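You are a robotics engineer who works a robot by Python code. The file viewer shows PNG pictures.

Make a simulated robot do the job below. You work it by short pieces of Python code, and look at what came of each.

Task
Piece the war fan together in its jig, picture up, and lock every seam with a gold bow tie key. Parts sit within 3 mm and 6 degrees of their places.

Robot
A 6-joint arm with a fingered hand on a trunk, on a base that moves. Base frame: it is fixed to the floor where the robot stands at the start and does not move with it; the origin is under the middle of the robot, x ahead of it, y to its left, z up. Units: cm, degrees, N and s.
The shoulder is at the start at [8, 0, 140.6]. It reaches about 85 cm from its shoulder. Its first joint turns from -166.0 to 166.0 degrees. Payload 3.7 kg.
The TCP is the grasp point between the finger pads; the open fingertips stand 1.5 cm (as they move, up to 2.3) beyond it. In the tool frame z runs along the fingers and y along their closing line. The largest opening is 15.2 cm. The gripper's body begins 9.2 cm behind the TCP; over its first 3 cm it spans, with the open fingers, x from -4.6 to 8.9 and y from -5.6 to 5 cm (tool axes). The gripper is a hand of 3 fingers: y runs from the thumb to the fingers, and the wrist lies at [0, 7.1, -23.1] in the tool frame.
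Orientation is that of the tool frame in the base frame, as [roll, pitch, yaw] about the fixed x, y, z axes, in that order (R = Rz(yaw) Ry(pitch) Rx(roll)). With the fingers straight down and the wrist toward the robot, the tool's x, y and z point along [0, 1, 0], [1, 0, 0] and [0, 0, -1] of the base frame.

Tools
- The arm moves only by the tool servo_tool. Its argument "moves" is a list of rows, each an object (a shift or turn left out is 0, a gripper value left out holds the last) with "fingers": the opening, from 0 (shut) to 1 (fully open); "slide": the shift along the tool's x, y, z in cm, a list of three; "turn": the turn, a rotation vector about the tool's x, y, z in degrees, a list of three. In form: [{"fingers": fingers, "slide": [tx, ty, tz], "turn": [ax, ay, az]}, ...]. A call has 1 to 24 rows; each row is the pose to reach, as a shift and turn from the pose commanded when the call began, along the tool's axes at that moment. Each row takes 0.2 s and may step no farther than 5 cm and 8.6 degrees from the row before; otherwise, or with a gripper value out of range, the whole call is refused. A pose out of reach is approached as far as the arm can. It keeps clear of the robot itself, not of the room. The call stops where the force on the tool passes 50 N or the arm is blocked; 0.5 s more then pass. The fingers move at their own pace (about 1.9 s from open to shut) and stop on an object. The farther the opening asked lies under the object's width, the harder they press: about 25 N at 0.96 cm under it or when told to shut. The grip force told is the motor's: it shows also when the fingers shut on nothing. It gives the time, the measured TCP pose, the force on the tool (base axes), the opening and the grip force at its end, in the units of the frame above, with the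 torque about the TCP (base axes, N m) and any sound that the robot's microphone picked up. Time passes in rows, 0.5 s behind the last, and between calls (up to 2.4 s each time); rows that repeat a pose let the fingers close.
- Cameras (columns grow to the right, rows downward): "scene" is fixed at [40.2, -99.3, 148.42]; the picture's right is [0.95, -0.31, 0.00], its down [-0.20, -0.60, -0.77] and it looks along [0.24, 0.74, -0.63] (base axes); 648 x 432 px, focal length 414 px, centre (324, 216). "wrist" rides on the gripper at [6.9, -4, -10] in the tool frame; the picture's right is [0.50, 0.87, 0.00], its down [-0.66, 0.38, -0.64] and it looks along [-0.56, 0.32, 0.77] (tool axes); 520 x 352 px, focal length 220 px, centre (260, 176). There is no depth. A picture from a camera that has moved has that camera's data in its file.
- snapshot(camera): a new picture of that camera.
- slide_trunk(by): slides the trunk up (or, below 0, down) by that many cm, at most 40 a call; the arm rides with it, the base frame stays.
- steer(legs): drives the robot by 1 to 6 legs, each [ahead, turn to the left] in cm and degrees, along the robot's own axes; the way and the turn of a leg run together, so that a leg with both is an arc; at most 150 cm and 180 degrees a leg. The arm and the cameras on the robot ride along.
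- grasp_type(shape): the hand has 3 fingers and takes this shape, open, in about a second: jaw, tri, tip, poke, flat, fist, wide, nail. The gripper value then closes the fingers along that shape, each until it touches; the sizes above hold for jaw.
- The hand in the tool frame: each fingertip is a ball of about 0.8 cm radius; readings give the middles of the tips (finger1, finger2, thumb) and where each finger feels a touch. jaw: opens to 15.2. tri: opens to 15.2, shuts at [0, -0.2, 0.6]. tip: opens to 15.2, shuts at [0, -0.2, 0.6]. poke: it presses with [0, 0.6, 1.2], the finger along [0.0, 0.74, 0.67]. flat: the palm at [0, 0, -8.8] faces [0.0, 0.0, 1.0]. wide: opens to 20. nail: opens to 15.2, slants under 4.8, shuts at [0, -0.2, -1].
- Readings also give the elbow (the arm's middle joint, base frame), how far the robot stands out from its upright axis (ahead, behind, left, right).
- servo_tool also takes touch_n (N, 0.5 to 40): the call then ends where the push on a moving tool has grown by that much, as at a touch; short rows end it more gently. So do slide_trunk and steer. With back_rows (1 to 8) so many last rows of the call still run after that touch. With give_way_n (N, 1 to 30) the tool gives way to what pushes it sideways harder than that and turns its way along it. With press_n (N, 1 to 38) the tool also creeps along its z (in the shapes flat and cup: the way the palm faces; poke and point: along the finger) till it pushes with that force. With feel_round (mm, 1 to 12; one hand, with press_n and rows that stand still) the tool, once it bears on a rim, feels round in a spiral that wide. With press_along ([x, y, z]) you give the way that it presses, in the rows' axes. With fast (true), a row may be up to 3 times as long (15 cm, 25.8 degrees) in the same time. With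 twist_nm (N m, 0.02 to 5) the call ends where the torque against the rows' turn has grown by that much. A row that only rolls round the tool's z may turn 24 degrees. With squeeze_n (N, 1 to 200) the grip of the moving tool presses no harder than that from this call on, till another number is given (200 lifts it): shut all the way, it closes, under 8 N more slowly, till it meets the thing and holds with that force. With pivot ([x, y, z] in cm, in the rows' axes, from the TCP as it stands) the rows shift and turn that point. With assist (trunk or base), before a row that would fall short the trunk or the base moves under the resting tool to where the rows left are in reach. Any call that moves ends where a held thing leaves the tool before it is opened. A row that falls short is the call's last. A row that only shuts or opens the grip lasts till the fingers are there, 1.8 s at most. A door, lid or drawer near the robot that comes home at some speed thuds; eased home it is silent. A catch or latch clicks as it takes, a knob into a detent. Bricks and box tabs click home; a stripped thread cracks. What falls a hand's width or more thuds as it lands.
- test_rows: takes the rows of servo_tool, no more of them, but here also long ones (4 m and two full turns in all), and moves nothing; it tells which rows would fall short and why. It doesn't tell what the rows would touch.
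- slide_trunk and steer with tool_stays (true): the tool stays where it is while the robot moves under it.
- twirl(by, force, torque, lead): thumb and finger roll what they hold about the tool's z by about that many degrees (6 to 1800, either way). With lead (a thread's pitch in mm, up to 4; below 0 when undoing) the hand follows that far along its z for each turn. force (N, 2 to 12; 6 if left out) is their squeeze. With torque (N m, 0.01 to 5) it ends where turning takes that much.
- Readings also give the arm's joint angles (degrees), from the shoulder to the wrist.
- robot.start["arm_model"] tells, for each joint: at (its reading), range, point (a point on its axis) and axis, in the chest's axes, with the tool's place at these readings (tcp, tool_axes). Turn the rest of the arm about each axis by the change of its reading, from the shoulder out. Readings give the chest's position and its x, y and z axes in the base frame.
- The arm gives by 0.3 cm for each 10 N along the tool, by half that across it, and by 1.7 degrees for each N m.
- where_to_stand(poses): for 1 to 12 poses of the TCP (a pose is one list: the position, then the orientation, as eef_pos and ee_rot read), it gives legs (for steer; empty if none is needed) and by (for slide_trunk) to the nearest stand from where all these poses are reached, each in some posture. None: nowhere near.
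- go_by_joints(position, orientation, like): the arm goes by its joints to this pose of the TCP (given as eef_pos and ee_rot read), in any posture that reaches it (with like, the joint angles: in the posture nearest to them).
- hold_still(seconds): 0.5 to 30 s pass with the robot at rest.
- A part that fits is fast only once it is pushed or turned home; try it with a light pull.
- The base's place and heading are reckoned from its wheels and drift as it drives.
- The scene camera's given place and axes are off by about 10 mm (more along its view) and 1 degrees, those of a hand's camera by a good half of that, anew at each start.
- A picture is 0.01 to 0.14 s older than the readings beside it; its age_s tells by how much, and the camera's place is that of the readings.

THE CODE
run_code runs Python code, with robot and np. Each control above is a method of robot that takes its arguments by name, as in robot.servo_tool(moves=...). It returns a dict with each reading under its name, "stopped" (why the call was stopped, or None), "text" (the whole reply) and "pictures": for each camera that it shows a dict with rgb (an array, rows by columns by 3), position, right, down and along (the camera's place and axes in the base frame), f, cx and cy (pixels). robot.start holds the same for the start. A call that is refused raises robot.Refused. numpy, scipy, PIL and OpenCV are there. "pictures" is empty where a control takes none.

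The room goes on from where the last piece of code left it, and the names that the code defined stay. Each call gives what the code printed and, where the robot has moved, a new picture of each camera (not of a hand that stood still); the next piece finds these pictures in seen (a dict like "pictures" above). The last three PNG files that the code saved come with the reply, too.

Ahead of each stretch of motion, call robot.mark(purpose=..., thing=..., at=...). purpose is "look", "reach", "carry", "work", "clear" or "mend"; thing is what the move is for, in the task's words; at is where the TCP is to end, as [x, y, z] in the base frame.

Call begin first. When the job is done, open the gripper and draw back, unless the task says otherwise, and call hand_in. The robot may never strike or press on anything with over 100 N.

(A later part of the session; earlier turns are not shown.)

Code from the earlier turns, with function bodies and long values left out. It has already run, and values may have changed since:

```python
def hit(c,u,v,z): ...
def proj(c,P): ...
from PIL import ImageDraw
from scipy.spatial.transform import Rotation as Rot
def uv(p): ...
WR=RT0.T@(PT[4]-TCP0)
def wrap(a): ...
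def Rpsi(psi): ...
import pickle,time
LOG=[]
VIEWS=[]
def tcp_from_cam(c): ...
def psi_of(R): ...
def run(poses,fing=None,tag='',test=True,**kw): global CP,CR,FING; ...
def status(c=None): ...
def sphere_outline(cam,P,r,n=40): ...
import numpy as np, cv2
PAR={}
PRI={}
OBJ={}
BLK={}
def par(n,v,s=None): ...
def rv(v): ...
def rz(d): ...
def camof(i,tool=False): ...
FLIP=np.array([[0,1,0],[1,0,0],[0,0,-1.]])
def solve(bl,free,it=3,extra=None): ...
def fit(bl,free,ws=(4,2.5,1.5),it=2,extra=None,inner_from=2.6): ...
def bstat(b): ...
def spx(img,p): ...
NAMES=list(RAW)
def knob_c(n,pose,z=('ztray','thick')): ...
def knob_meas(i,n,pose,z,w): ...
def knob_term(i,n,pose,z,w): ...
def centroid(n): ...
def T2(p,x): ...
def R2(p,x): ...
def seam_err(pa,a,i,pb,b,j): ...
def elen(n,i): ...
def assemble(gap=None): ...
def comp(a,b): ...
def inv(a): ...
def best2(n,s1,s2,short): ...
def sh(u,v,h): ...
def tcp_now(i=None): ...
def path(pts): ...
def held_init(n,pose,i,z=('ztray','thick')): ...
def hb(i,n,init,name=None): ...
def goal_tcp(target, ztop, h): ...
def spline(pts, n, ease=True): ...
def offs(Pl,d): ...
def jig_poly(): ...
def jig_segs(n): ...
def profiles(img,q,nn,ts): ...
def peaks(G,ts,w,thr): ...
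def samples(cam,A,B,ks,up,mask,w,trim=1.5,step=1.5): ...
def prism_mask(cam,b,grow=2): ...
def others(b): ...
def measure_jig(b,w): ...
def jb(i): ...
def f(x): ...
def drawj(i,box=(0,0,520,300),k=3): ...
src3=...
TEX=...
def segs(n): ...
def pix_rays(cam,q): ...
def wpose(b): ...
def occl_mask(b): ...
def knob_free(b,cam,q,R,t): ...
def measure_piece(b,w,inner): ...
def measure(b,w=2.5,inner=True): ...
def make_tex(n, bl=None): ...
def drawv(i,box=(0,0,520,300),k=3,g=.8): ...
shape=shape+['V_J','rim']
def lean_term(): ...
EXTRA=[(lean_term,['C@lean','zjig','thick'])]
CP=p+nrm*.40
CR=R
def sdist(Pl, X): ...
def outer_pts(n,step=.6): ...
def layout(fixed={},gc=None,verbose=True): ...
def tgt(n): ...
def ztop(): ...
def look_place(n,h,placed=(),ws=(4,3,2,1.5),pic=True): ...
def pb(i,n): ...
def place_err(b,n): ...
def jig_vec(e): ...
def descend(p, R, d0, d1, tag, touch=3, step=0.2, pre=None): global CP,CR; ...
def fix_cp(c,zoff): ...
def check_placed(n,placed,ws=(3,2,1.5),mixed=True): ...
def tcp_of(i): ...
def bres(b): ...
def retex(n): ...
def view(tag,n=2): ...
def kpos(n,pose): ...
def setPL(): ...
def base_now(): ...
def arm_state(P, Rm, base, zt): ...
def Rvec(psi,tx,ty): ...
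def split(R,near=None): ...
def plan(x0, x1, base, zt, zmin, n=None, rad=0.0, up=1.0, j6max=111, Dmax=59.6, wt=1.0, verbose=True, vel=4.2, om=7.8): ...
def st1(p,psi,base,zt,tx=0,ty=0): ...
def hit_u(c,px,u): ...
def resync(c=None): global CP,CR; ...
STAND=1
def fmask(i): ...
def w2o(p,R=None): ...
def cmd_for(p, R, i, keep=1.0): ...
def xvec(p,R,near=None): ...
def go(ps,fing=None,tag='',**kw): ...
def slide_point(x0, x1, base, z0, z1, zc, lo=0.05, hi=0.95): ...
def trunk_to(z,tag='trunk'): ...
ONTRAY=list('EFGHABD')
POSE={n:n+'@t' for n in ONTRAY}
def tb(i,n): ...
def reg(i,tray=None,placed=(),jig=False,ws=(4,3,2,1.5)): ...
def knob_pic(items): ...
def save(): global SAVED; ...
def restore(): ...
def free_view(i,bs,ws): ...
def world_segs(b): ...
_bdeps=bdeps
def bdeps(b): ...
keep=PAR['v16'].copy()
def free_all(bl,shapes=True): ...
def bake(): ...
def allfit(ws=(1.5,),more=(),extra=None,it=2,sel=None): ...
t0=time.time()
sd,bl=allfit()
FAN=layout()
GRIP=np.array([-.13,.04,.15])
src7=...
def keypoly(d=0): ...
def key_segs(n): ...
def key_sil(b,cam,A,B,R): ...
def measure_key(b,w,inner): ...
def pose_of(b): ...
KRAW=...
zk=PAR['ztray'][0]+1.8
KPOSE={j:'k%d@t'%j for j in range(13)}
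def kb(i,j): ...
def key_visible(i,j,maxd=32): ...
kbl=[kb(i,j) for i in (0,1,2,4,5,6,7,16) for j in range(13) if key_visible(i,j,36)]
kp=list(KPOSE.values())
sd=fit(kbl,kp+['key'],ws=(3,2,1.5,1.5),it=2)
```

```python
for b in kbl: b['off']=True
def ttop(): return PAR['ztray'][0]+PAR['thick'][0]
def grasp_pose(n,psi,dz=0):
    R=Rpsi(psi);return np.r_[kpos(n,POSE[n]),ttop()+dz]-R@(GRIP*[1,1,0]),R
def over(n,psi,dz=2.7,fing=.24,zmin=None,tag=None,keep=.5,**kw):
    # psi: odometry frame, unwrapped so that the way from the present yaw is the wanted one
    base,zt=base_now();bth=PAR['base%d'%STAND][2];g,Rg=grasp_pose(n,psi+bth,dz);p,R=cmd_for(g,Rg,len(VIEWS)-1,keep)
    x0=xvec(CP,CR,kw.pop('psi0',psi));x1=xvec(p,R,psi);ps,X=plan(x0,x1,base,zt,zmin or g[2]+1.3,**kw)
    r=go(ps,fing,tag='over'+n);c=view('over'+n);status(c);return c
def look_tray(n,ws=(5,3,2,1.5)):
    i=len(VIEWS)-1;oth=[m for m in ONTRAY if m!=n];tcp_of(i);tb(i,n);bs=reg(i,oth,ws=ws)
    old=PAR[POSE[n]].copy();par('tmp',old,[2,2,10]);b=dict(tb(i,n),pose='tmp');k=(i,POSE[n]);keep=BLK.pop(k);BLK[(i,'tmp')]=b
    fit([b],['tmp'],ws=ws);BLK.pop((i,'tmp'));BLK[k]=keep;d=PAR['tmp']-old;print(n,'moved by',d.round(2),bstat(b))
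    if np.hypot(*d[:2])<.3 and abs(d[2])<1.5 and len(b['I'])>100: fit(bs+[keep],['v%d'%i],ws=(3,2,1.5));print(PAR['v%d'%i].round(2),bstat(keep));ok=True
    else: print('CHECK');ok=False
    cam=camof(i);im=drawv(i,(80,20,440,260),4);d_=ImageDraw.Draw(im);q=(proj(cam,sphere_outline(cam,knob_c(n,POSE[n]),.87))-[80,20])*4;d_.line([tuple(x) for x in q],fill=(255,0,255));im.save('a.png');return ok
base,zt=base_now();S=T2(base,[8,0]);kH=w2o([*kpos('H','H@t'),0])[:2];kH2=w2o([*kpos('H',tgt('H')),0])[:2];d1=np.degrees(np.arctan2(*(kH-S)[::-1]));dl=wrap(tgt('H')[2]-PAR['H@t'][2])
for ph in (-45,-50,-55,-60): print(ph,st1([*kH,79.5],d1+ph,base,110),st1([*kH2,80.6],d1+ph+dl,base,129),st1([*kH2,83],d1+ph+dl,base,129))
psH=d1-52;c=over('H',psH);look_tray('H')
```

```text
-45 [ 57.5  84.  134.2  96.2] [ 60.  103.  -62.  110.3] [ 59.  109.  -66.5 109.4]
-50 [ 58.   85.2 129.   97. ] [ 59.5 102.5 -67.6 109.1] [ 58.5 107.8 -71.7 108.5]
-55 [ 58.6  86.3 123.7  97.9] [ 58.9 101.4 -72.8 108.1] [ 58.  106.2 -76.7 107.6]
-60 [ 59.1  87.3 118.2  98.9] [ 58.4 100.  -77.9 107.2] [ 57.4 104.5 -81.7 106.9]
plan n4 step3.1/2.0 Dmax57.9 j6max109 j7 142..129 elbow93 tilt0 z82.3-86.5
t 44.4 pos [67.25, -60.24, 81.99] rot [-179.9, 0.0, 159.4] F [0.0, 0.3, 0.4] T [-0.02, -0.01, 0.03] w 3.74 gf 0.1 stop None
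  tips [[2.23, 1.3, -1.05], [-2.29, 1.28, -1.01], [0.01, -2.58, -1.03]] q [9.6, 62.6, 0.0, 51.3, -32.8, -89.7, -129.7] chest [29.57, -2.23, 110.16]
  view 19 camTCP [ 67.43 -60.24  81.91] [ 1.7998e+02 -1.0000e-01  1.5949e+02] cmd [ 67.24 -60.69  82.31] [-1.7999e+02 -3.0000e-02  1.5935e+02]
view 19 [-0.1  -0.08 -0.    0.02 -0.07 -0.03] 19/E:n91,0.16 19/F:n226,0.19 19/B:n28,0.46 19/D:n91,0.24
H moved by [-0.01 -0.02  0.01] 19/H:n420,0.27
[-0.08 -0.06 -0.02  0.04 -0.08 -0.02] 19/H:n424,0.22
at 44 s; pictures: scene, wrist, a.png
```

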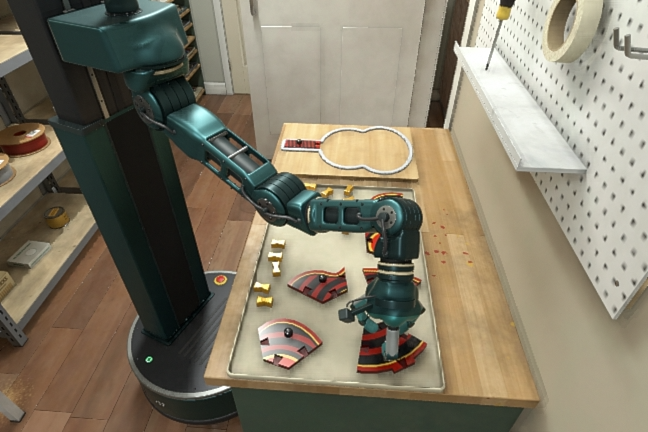

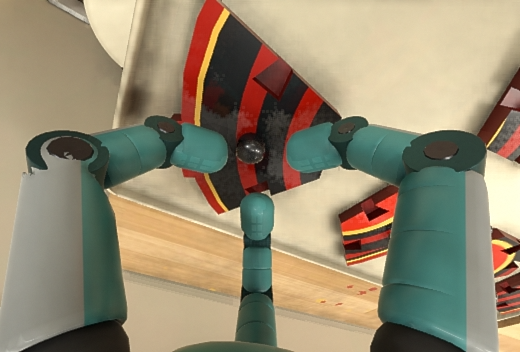

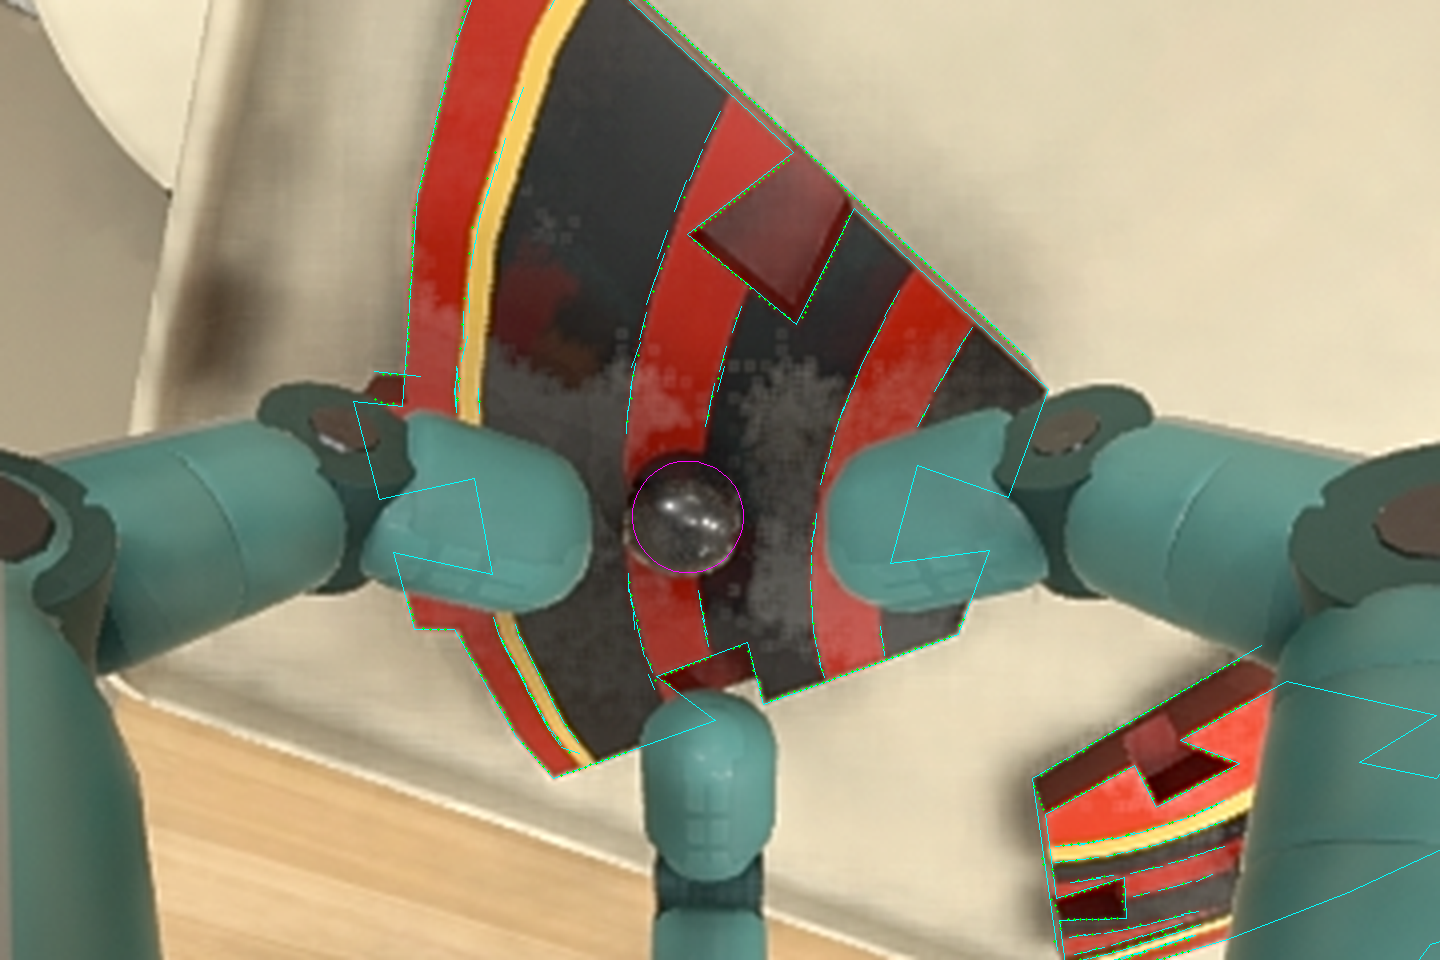

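```python
def nudge_knob(n,i,dx,dy=0):
    cam=camof(i);c=knob_c(n,POSE[n]);q=proj(cam,c);PAR['K_'+n][:]=T2(inv(PAR[POSE[n]]),hit(cam,q[0]+dx,q[1]+dy,c[2])[:2])
def circ(tc):
    if tc is None or any(t is None for t in tc): return None
    t=np.array(tc)[:,:2];A=2*(t[1:]-t[0]);b=(t[1:]**2).sum(1)-(t[0]**2).sum();c=np.linalg.solve(A,b);return np.r_[c,np.linalg.norm(t[0]-c)].round(2)
def after_stop(c,i0,cp0):
    # commanded height after a touch stop: keep the offset seen before the descent
    if np.isnan(CP[2]): CP[2]=tcp_from_cam(c)[0][2]+(cp0[2]-VIEWS[i0]['T'][0][2])
def grab(n,squeeze=10):
    i=len(VIEWS)-1;psi=psi_of(tcp_of(i)[1]);g,Rg=grasp_pose(n,psi);p,R=cmd_for(g,Rg,i);cp0=CP.copy()
    robot.mark(purpose='reach',thing=NAME[n],at=list(w2o(g)))
    r=descend(p,R,.7,-.5,'touch'+n,touch=2.2);c=view('touch'+n,1);after_stop(c,i,cp0);print('touch z over top',round(tcp_from_cam(c)[0][2]-ttop(),2),r.get('touch'),r['wrist_force'])
    if not r['stopped'] or abs(tcp_from_cam(c)[0][2]-ttop())>.45: status(c);return None
    r=run([(CP,CR)]*2,fing=0,tag='close'+n,squeeze_n=squeeze);c=view('close'+n);status(c);print(r.get('touch'),circ(r.get('touch')));return c
def held_fit(n,init,ws=(7,5,3,2,1.5)):
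    i=len(VIEWS)-1;b=hb(i,n,init);sd=fit([b],[b['pose']],ws=ws);R_,t_=pose_of(b)
    print('held',PAR[b['pose']].round(2),sd[b['pose']].round(2),bstat(b),'knob',(t_+R_@np.r_[PAR['K_'+n],0]).round(2));return b
NAME=dict(H='bottom piece of the war fan',E='lower left piece of the war fan',G='upper left piece of the war fan',F='top piece of the war fan',A='upper right piece of the war fan',B='lower right piece of the war fan',D='middle piece of the war fan')
nudge_knob('H',19,-1.2,-.3)
c=grab('H')
if c is not None:
    i=c['i'];reg(i,'EFD');bH=held_fit('H',held_init('H',POSE['H'],i));drawv(i,(80,0,440,260),4).save('a.png')
```

```text
STOPPED stopped in row 8: the force on the tool changed by as much as was asked; the commanded pose now lies on the row's line, as far along as the tool got
touch z over top -0.12 [[2.02, 1.16, -0.24], None, [-0.02, -2.63, -0.27]] [0.6, -0.6, 1.6]
t 47.8 pos [67.38, -61.0, 79.47] rot [-179.9, 0.0, 159.4] F [-0.1, 0.3, 1.0] T [0.03, -0.01, 0.01] w 2.0 gf 0.1 stop None
  tips [[1.46, 0.75, -1.05], [-1.61, 0.9, -1.1], [0.0, -1.75, -1.01]] q [10.0, 62.5, 0.0, 45.9, -32.8, -84.9, -127.0] chest [29.56, -2.24, 110.16]
  view 21 camTCP [ 67.31 -60.93  79.4 ] [ 1.7996e+02 -5.0000e-02  1.5951e+02] cmd [ 67.21 -61.1   79.79] [-179.9     0.    159.35]
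[[1.09, 0.64, -0.61], [-1.2, 0.78, -0.55], None] None
view 21 [ 0.08 -0.09 -0.03  0.04 -0.1  -0.01] 21/E:0 21/F:n155,0.25 21/D:n53,0.56
held [-5.000e-02  2.900e-01 -6.793e+01 -1.600e-01  2.200e-01  3.100e-01] [0.   0.   0.03 0.01 0.09 0.08] 21/H:n478,0.20 knob [ 0.06  0.27 -0.16]
at 48 s; pictures: scene, wrist, a.png
```

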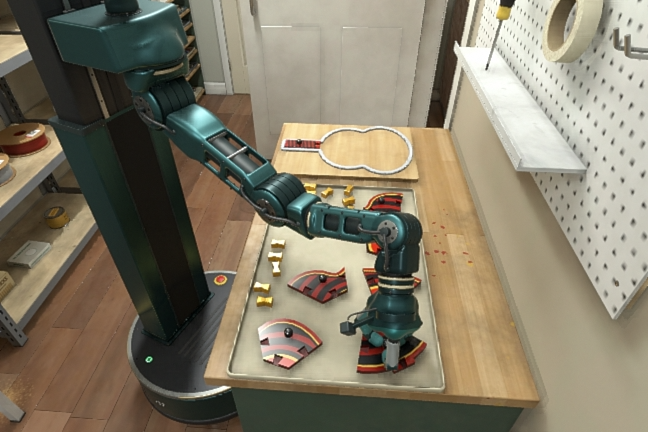

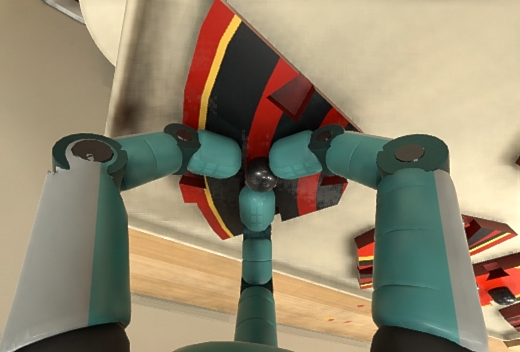

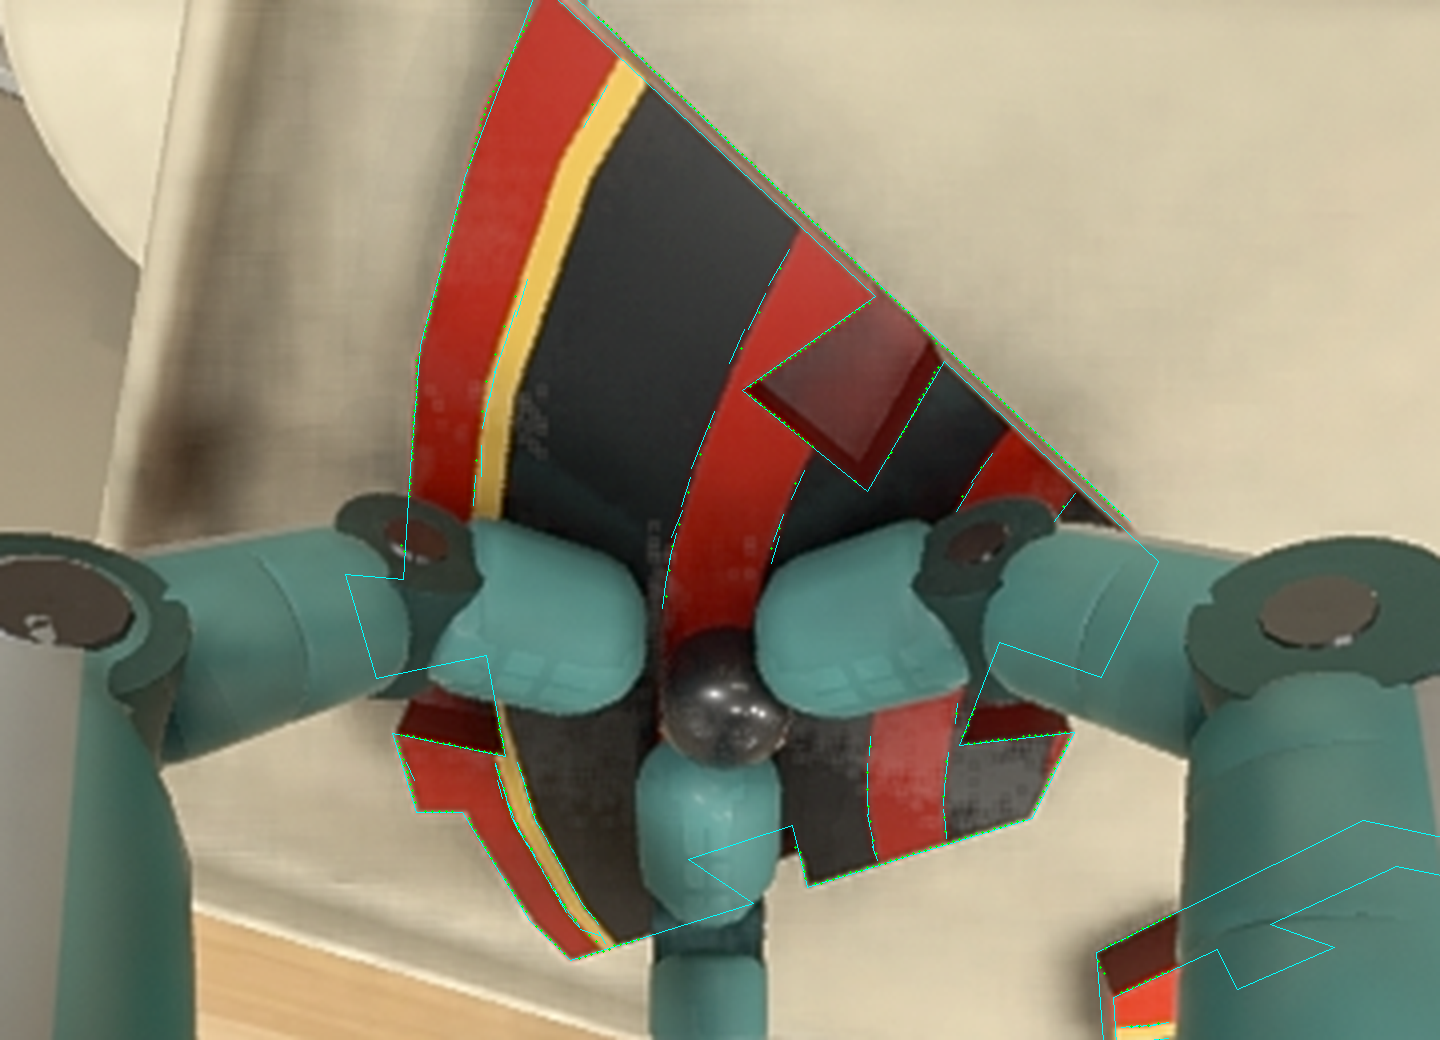

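```python
print(tcp_from_cam(seen['wrist'])[0].round(2),[ (l[0],l[1]['time']) for l in LOG[-4:]])
s_=robot.snapshot(camera='wrist');print({k:v for k,v in s_.items() if k not in('pictures',)})
r=run([(CP,CR)]*2,fing=0,tag='closeH2',squeeze_n=10);c=view('closeH2');status(c);print(r.get('touch'),circ(r.get('touch')))
bH=held_fit('H',PAR[bH['pose']])
```

```text
[ 67.31 -60.93  79.4 ] [('trunk', 43.0), ('overH', 44.4), ('touchH', 46.9), ('closeH', 47.8)]
{'stopped': None, 'text': 'taken', 'taken': ''}
t 48.7 pos [67.25, -61.03, 79.5] rot [180.0, 0.0, 159.4] F [-0.5, -0.7, -0.3] T [0.0, -0.01, -0.02] w 1.35 gf 9.8 stop None
  tips [[1.37, 0.77, -1.02], [-1.48, 0.94, -0.99], [-0.01, -1.12, -1.18]] q [10.1, 62.6, 0.0, 45.6, -32.7, -84.7, -127.0] chest [29.57, -2.25, 110.16]
  view 22 camTCP [ 67.37 -61.    79.38] [ 1.7985e+02 -8.0000e-02  1.5948e+02] cmd [ 67.21 -61.1   79.79] [-179.9     0.    159.35]
[[0.84, 0.76, -0.6], [-0.97, 0.85, -0.69], [-0.04, -0.58, -1.09]] [-0.08  0.41  0.99]
held [ -0.09   0.36 -67.9   -0.22   0.25   0.24] [0.   0.   0.03 0.01 0.09 0.08] 22/H:n485,0.21 knob [ 0.02  0.35 -0.22]
at 49 s; pictures: scene, wrist
```

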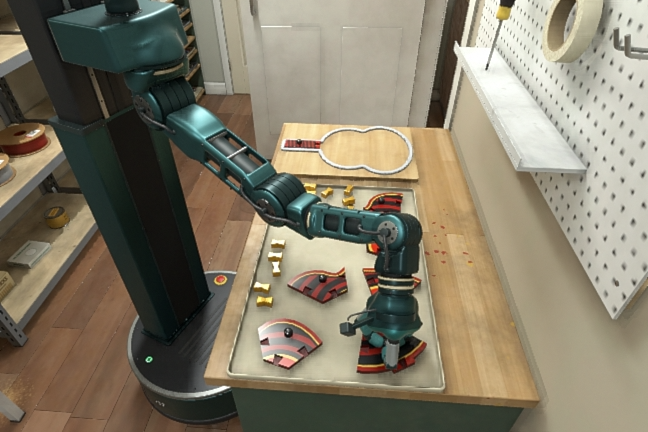

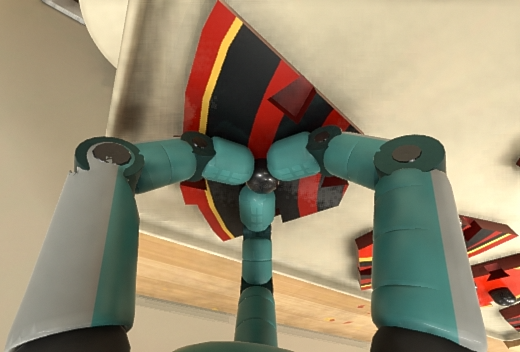

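```python
for k_ in [k for k in BLK if k[0]==21 and k[1] in('E@t',)]: BLK.pop(k_)
reg(22,'FD')
def hover_cmd(n,h,off,dz,i,keep=0.,level=False):
    h=h.copy()
    if not level: h[4:]=0
    T=comp(PAR['J@j'],FAN[n]+np.array(off));g,Rg=goal_tcp(T,ztop()+dz,h);return cmd_for(g,Rg,i,keep),g
def lift_then(x1,base,zt,zmin,psi0,**kw):
    x0=xvec(CP,CR,psi0);a=x0+[0,0,.5,0,0,0];b=x0+[0,0,1.7,0,0,0];ps,X=plan(b,x1,base,zt,zmin,**kw)
    return [(a[:3],CR),(b[:3],CR)]+ps
base,zt=base_now();(p1,R1),g=hover_cmd('H',PAR[bH['pose']],[.45,0,0],2.0,22);p1[2]+=.35
x0=xvec(CP,CR,psH);x1=xvec(p1,R1,psH-120);print(x0,x1)
xm=slide_point(x0+[0,0,4,0,0,0],x0+[10,15,4,-40,0,0],base,zt,128.5,84.4,lo=.1,hi=.5);print(xm)
robot.mark(purpose='carry',thing=NAME['H'],at=list(w2o(g)-[0,0,2]))
r=go(lift_then(xm,base,zt,83,psH),tag='liftH');c=view('liftH');status(c);print(r.get('touch'),circ(r.get('touch')))
ONTRAY.remove('H');bH=held_fit('H',PAR[bH['pose']]);reg(c['i'],'EFD');drawv(c['i'],(80,0,520,280),3).save('a.png')
```

```text
view 22 [-0.05 -0.09 -0.08  0.02 -0.07  0.02] 22/F:n158,0.24 22/D:n67,0.58
[ 6.72075953e+01 -6.11047466e+01  7.97942548e+01 -1.10654522e+02
  9.70962994e-02 -3.58959894e-03] [ 8.24733206e+01  1.25931585e+01  8.27911129e+01 -2.30467124e+02
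  7.01670930e-15  5.47021481e-31]
[  70.95423381  -52.04619446   84.4        -125.65452163    0.
    0.        ]
plan n3 step3.7/5.5 Dmax58.2 j6max109 j7 128..118 elbow96 tilt0 z81.5-84.4
t 50.2 pos [70.92, -51.66, 84.09] rot [-179.8, -0.1, 144.5] F [-0.4, -0.2, -0.8] T [-0.01, 0.01, 0.0] w 1.26 gf 9.9 stop None
  tips [[1.37, 0.77, -1.02], [-1.48, 0.94, -0.99], [-0.01, -1.12, -1.18]] q [0.2, 59.3, 0.0, 63.7, -42.7, -110.0, -118.1] chest [29.59, -2.24, 110.16]
  view 23 camTCP [ 71.16 -51.54  83.86] [-1.7998e+02 -1.6000e-01  1.4443e+02] cmd [ 70.95 -52.05  84.4 ] [180.     0.   144.35]
[[0.72, 0.73, -0.61], [-0.97, 0.87, -0.7], [-0.15, -0.53, -0.89]] [-0.16  0.41  0.94]
held [ -0.22   0.35 -67.16  -0.15   2.22  -0.32] [0.   0.   0.04 0.01 0.13 0.11] 23/H:n434,0.47 knob [-0.12  0.33 -0.15]
view 23 [-0.09 -0.1   0.11 -0.08 -0.01 -0.08] 23/E:n125,0.19 23/F:n173,0.14 23/D:n195,0.24
at 50 s; pictures: scene, wrist, a.png
```

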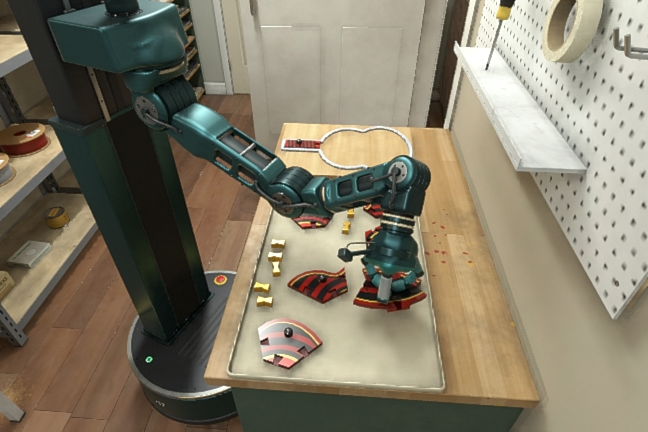

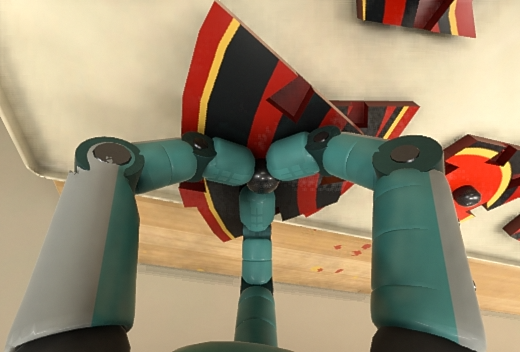

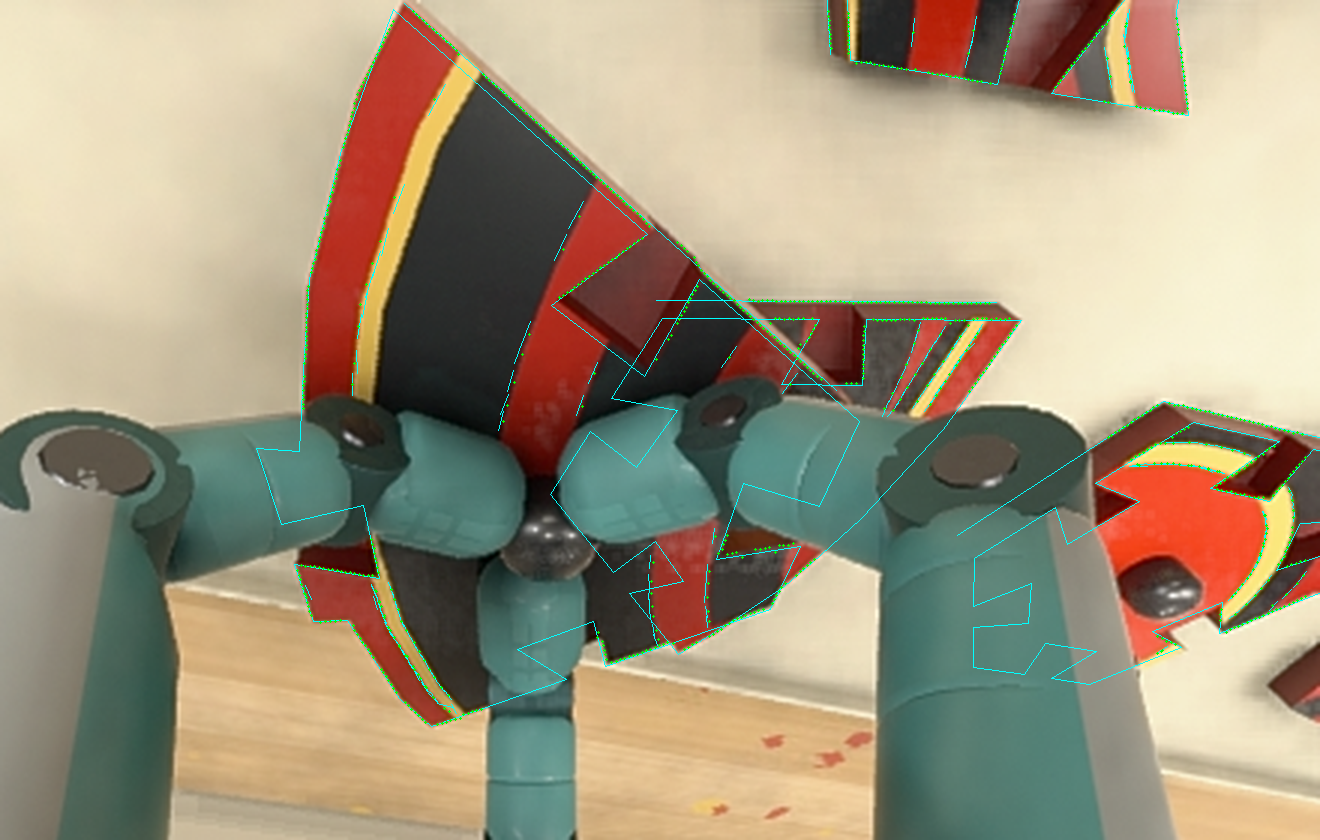

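```python
print('settled',tcp_from_cam(seen['wrist'])[0].round(2),'view',VIEWS[23]['T'][0].round(2),'cmd',CP.round(2))
src3b=src3[src3.index('def measure_piece'):src3.index('def measure(b,w=2.5')]
src3b=src3b.replace("    if not mixed:\n","    graz=front&(((C-mid)*out).sum(1)/np.linalg.norm(C-mid,axis=1)<.2)\n    if not mixed:\n").replace("go(((ty==2)&front)|","go(((ty==2)&front&~graz)|").replace("go((ty==0)&front&(wid>2.5)","go((ty==0)&front&~graz&(wid>2.5)")
exec(src3b)
def score(b):
    measure(b,1.5);r=bres(b) if len(b['I']) else np.zeros(0);return float((b['WT']*np.exp(-.5*(r/.35)**2)).sum())
def fit_multi(b,init,tries=((2,1.5),(3.5,2.5,2,1.5),(7,5,3,2,1.5))):
    best=None
    for ws in tries:
        PAR[b['pose']][:]=init;sd=fit([b],[b['pose']],ws=ws,inner_from=3.6);s=score(b)
        if best is None or s>best[0]+1: best=(s,PAR[b['pose']].copy(),sd)
    PAR[b['pose']][:]=best[1];measure(b,1.5);return best[2]
def held_fit(n,init,i=None):
    i=len(VIEWS)-1 if i is None else i;init=np.array(init);b=hb(i,n,init);sd=fit_multi(b,init);R_,t_=pose_of(b)
    print('held',PAR[b['pose']].round(2),sd[b['pose']].round(2),bstat(b),'knob',(t_+R_@np.r_[PAR['K_'+n],0]).round(2));return b
bH=held_fit('H',PAR['H@h22'])
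r=trunk_to(128.5);c=view('trunkH');status(c);print(r.get('touch'));bH=held_fit('H',PAR[bH['pose']]);reg(c['i'],'EFD')
```

```text
settled [ 71.16 -51.54  83.86] view [ 71.16 -51.54  83.86] cmd [ 70.95 -52.05  84.4 ]
held [ -0.11   0.34 -67.26  -0.22   2.92  -0.61] [0.01 0.   0.05 0.01 0.1  0.08] 23/H:n338,0.26 knob [-0.    0.33 -0.22]
t 53.7 pos [70.86, -51.63, 83.96] rot [-180.0, -0.2, 144.5] F [-0.3, -0.4, 0.1] T [-0.01, 0.01, -0.02] w 1.27 gf 10.4 stop None
  tips [[1.31, 0.81, -0.9], [-1.48, 0.94, -0.99], [-0.01, -1.12, -1.18]] q [0.3, 51.1, 0.0, 40.9, -39.6, -86.4, -97.9] chest [29.61, -2.35, 128.28]
  view 24 camTCP [ 71.01 -51.63  84.01] [179.97  -0.18 144.53] cmd [ 70.95 -52.05  84.4 ] [180.     0.   144.35]
[[0.71, 0.72, -0.63], [-0.9, 0.81, -0.67], [-0.13, -0.6, -0.85]]
held [ -0.11   0.33 -67.08  -0.21   1.75  -0.36] [0.01 0.   0.05 0.01 0.1  0.08] 24/H:n349,0.22 knob [-0.01  0.31 -0.21]
view 24 [ 0.02 -0.08 -0.09 -0.03  0.02 -0.04] 24/E:n107,0.20 24/F:n162,0.15 24/D:n161,0.24
at 54 s; pictures: scene, wrist
```

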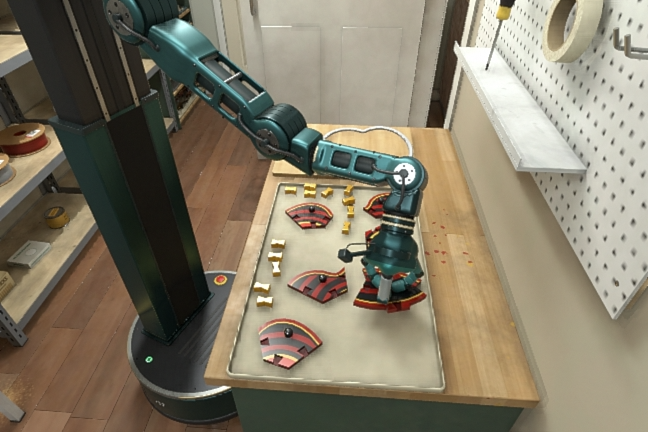

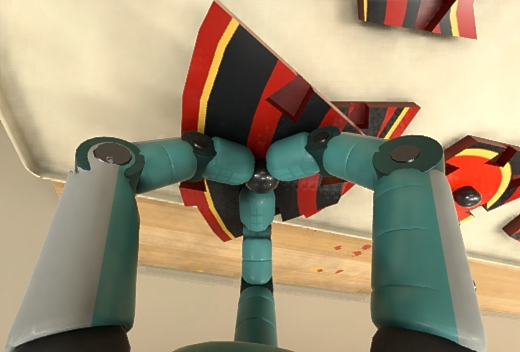

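```python
def soft_end(ps,p0=None):
    # split the last step so that the arm eases in
    (pa,Ra),(pb_,Rb)=(ps[-2] if len(ps)>1 else (CP,CR)),ps[-1]
    if np.linalg.norm(pb_-pa)<1: return ps
    w=Rot.from_matrix(Rb@Ra.T).as_rotvec(degrees=True);return ps[:-1]+[(pa+(pb_-pa)*.75,rv(w*.75)@Ra),ps[-1]]
def wrist_info(ps):
    W_=np.array([uv(p+R@WR) for p,R in ps]);k=W_[:,0].argmax();print('wrist farthest',W_[k],'tcp u max',max(uv(p)[0] for p,R in ps))
t_,R_=w2o(*tcp_of(24));CP=t_.copy()
base,zt=base_now();(p1,R1),g=hover_cmd('H',PAR[bH['pose']],[.45,0,0],1.9,24)
ps,X=plan(xvec(CP,CR,psH-15),xvec(p1,R1,psH-120),base,zt,84.3,rad=7,up=.6);ps=soft_end(ps);wrist_info(ps);print(X[::2].round(1))
r=go(ps,tag='carryH');c=view('hoverH');status(c);print(r.get('touch'))
PLACED=['C']
def look_place(n,h,off=(0,0,0),ws=(6,4,3,2,1.5),box=(60,0,460,280)):
    i=len(VIEWS)-1;tcp_of(i);b=held_fit(n,h);bs=[jb(i)]+[pb(i,m) for m in PLACED]
    fit(bs[:1],['v%d'%i],ws=ws);sd=fit(bs,['v%d'%i],ws=(2,1.5));print('view',PAR['v%d'%i].round(2),sd['v%d'%i].round(3),[bstat(x) for x in bs]);place_err(b,n)
    drawv(i,box,3).save('a.png');return b
bH=look_place('H',PAR[bH['pose']])
```

```text
plan n18 step4.4/8.0 Dmax59.6 j6max111 j7 97..-74 elbow108 tilt22 z82.4-86.9
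wrist farthest [ 92.5   9.3 110.3] tcp u max 93.7
[[ 7.100e+01 -5.170e+01  8.390e+01 -1.257e+02  0.000e+00  0.000e+00]
 [ 7.530e+01 -4.580e+01  8.470e+01 -1.335e+02 -1.000e+00 -5.000e-01]
 [ 8.060e+01 -3.880e+01  8.530e+01 -1.449e+02 -4.500e+00 -1.600e+00]
 [ 8.590e+01 -3.170e+01  8.590e+01 -1.580e+02 -1.120e+01 -2.900e+00]
 [ 9.110e+01 -2.460e+01  8.660e+01 -1.721e+02 -1.890e+01 -2.700e+00]
 [ 9.400e+01 -1.630e+01  8.690e+01 -1.875e+02 -2.210e+01 -1.000e-01]
 [ 9.360e+01 -7.500e+00  8.660e+01 -2.030e+02 -1.920e+01  2.600e+00]
 [ 9.040e+01  6.000e-01  8.580e+01 -2.165e+02 -1.120e+01  2.700e+00]
 [ 8.590e+01  8.000e+00  8.490e+01 -2.261e+02 -3.500e+00  1.100e+00]
 [ 8.250e+01  1.260e+01  8.240e+01 -2.313e+02  0.000e+00  0.000e+00]]
t 58.0 pos [82.56, 12.82, 82.49] rot [180.0, 0.1, 38.9] F [0.7, 0.8, -1.0] T [-0.01, -0.01, -0.04] w 1.28 gf 10.2 stop None
  tips [[1.26, 0.74, -1.13], [-1.53, 0.88, -1.16], [-0.01, -1.12, -1.18]] q [-59.9, 47.0, 0.0, 46.4, 38.4, -106.9, 74.4] chest [29.63, -2.32, 128.28]
  view 25 camTCP [82.48 12.75 82.47] [1.7999e+02 1.0000e-01 3.8970e+01] cmd [82.52 12.59 82.35] [180.     0.    38.71]
[[0.65, 0.66, -0.65], [-0.96, 0.77, -0.7], [-0.07, -0.66, -0.88]]
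held [ -0.11   0.33 -66.77  -0.22   1.45  -0.37] [0.01 0.   0.07 0.01 0.11 0.1 ] 25/H:n272,0.35 knob [-0.    0.31 -0.22]
view [ 0.1  -0.05 -0.09 -0.28 -0.15  0.03] [0.011 0.007 0.012 0.061 0.041 0.038] ['25/J:n267,0.20', '25/C:n115,1.30']
  err in jig frame [0.46 0.13 0.6 ] height 1.94 tilt [ 1.12 -0.56]
at 58 s; pictures: scene, wrist, a.png
```

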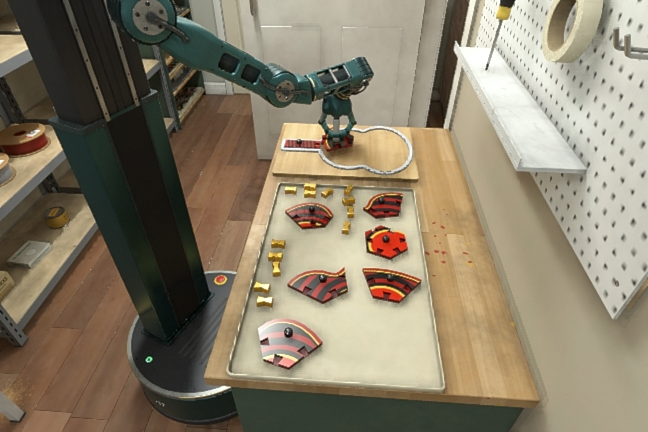

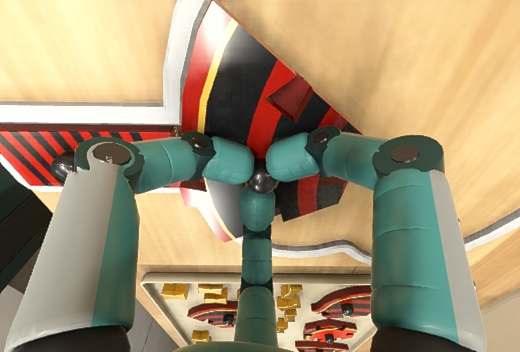

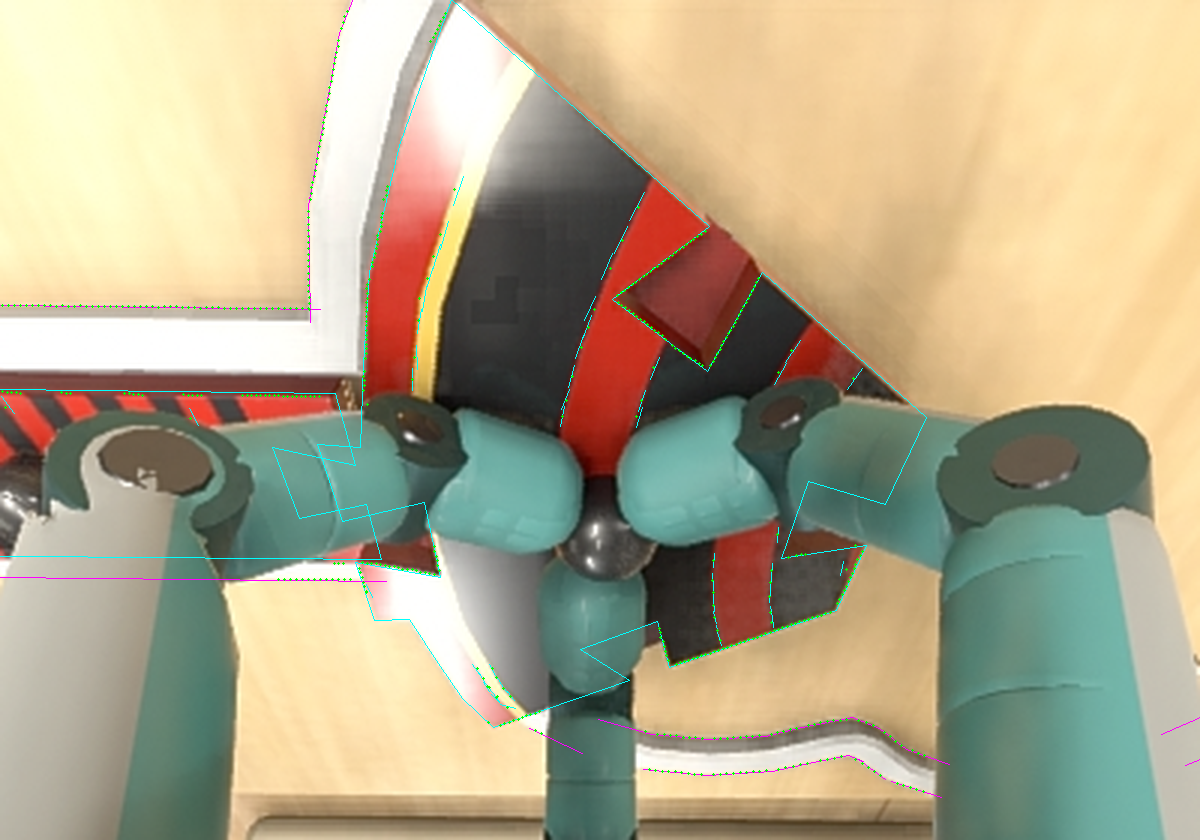

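```python
src3b=src3b.replace("go((ty==0)&front&~graz&(wid>2.5)","go((ty==0)&front&(wid>2.5)");exec(src3b)
save();reg(25,'ABDFE',placed=['C'],jig=True,ws=(3,2,1.5))
t0=time.time();sd,bl=allfit(ws=(2.5,1.5));print(make_tex('H',[BLK[k] for k in BLK if k[0] in (0,1,17,18,19,21,22) and BLK[k]['obj']=='H']))
sd,bl=allfit(ws=(1.5,));print([retex(n) for n in NAMES],time.time()-t0)
for k in ['mount','ztray','zjig','base1','J@j','thick','sock','rim','v25']: print(k,PAR[k].round(3),sd[k].round(3))
FAN=layout();print(jig_poly()[:2].round(2),'C',(comp(inv(PAR['J@j']),PAR['C@j'])-FAN['C']).round(2))
for i in (22,23,24,25): print(PAR['H@h%d'%i].round(2),bstat(BLK[(i,'H@h%d'%i)]))
print([bstat(b) for b in bl if b['view']==25]);place_err(bH,'H');drawv(25,(0,0,520,352),3).save('a.png')
```

```text
view 25 [ 0.09 -0.07 -0.08 -0.08 -0.29 -0.03] 25/A:n67,0.52 25/B:n156,0.78 25/D:n86,0.52 25/F:n28,0.47 25/E:0 25/C:n116,1.20 25/J:n264,0.26
187
[0.002, 0.009, 0.004, 0.049, 0.008, 0.006, 0.008, 0.003] 18.18191623687744
mount [-0.238  0.4    0.056 -0.36  -0.238 -0.064  0.   ] [0.043 0.044 0.168 0.027 0.045 0.047 0.01 ]
ztray [78.512] [0.171]
zjig [79.61] [0.171]
base1 [-0.171 -0.563 -0.836] [0.059 0.058 0.049]
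J@j [ 67.049  17.363 -22.63 ] [0.097 0.06  0.063]
thick [1.074] [0.004]
sock [0.533 0.985 1.626] [0.004 0.006 0.005]
rim [1.129 0.792 0.178] [0.009 0.016 0.017]
v25 [ 0.037 -0.011 -0.098 -0.123 -0.172 -0.026] [0.084 0.083 0.027 0.04  0.04  0.054]
gap,clear [0.061 0.096]
HC[ 0.04 -0.    0.19] HE[ 0.06 -0.    0.08] EG[ 0.04 -0.02 -0.38] GF[0.05 0.   0.1 ] FA[0.06 0.01 0.3 ] AB[ 0.05 -0.02 -0.36] BH[0.05 0.   0.03] HD[0.05 0.01 0.2 ] BD[ 0.09 -0.    0.34] AD[ 0.08  0.   -0.11] FD[ 0.07 -0.    0.27] GD[ 0.06  0.02 -0.43] ED[ 0.2  -0.02 -3.95]
E[0.03 0.08 0.11 0.14 0.15] F[0.08 0.08 0.1  0.12 0.15] G[0.03 0.06 0.09 0.12 0.17] H[0.08 0.09 0.09 0.11 0.11] A[0.02 0.06 0.09 0.11 0.15] B[0.03 0.08 0.11 0.14 0.37] C[0.05 0.07 0.09 0.1  0.1 ]
[[-0.08 -2.35]
 [12.05 -2.36]] C [ 0.1 -0.1  0.1]
[-6.000e-02  4.000e-01 -6.778e+01 -2.400e-01  1.300e-01 -1.000e-02] 22/H:n404,0.09
[ -0.09   0.37 -67.27  -0.23   2.8   -0.88] 23/H:n383,0.11
[ -0.09   0.36 -67.07  -0.22   1.59  -0.61] 24/H:n388,0.09
[ -0.08   0.36 -66.73  -0.23   1.15  -0.6 ] 25/H:n297,0.16
['25/H:n297,0.16', '25/J:n268,0.22', '25/C:n120,0.41', '25/A:n68,0.49', '25/B:n157,0.56', '25/D:n86,0.49', '25/F:n28,0.42', '25/E:0']
  err in jig frame [0.48 0.13 0.52] height 1.92 tilt [ 1.09 -0.35]
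at 58 s; pictures: a.png
```

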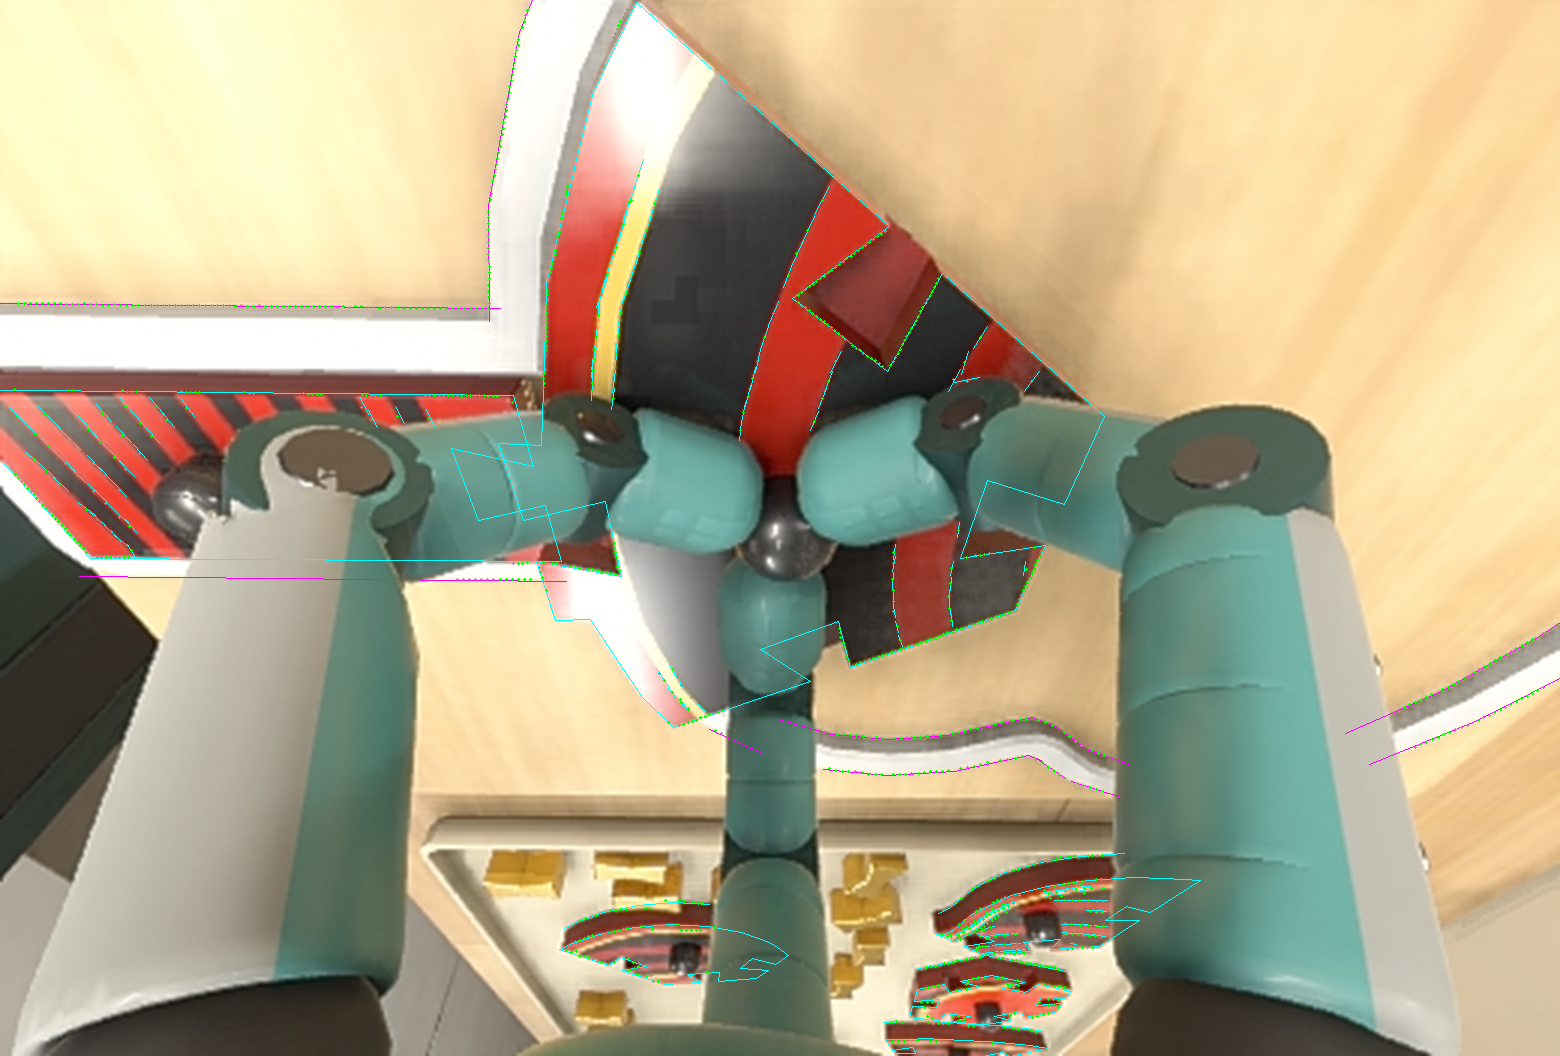

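```python
for n in 'ABDFE': BLK.pop((25,n+'@t'),None)
def delta_cmd(b,n,off,dz=0.):
    # command that moves the held part from its measured pose to its place + off (jig frame), top at ztop + dz
    R_,t_=wpose(b);cur=np.r_[t_[:2],np.degrees(np.arctan2(R_[1,0]-R_[0,1],R_[0,0]+R_[1,1]))];T=comp(PAR['J@j'],FAN[n]+np.array(off,float));Rz=rz(wrap(T[2]-cur[2]))
    t,Rt=tcp_of(b['view']);return cmd_for(np.r_[T[:2],ztop()+dz]+Rz@(t-t_),Rz@Rt,b['view'])
def set_down(b,n,off,d0=1.25,d1=-.35,touch=3):
    i=b['view'];p,R=delta_cmd(b,n,off);cp0=CP.copy()
    r=descend(p,R,d0,d1,'set'+n,touch=touch);c=view('set'+n);after_stop(c,i,cp0);status(c);print(r.get('touch'))
    return look_place(n,PAR[b['pose']],ws=(3,2,1.5))
reg(25,[],placed=['C'],jig=True,ws=(1.5,));place_err(bH,'H')
bH=set_down(bH,'H',[.35,0,-.05])
```

```text
view 25 [ 0.03 -0.   -0.11 -0.24 -0.12  0.03] 25/C:n119,0.33 25/J:n267,0.18
  err in jig frame [0.47 0.14 0.57] height 1.9 tilt [ 1.14 -0.23]
STOPPED stopped in row 10: the force on the tool changed by as much as was asked; the commanded pose now lies on the row's line, as far along as the tool got
t 60.6 pos [82.36, 12.5, 80.65] rot [-180.0, -0.1, 37.9] F [0.8, 0.4, 0.2] T [-0.05, -0.05, 0.0] w 1.29 gf 10.2 stop stopped in row 10: the force on the tool changed by as much as was asked; the commanded pose now lies on the row's line, as far along as the tool got
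  tips [[1.26, 0.74, -1.13], [-1.53, 0.88, -1.16], [-0.01, -1.13, -1.01]] q [-59.7, 46.6, 0.0, 42.9, 37.9, -103.4, 72.6] chest [29.61, -2.33, 128.28]
  view 26 camTCP [82.36 12.56 80.56] [1.7999e+02 7.0000e-02 3.7840e+01] cmd [82.36 12.51 80.44] [180.     0.    38.08]
[[0.7, 0.85, -0.55], [-0.95, 0.87, -0.64], [-0.16, -0.6, -0.94]]
held [-9.000e-02  3.600e-01 -6.674e+01 -2.300e-01  1.000e-02  5.000e-02] [0.01 0.01 0.07 0.01 0.1  0.12] 26/H:n238,0.14 knob [ 0.02  0.34 -0.23]
view [-0.01 -0.05 -0.07 -0.21 -0.13  0.09] [0.011 0.006 0.012 0.059 0.04  0.04 ] ['26/J:n304,0.18', '26/C:n70,0.99']
  err in jig frame [ 0.4  -0.14 -0.5 ] height 0.03 tilt [-0.11  0.22]
at 61 s; pictures: scene, wrist, a.png
```

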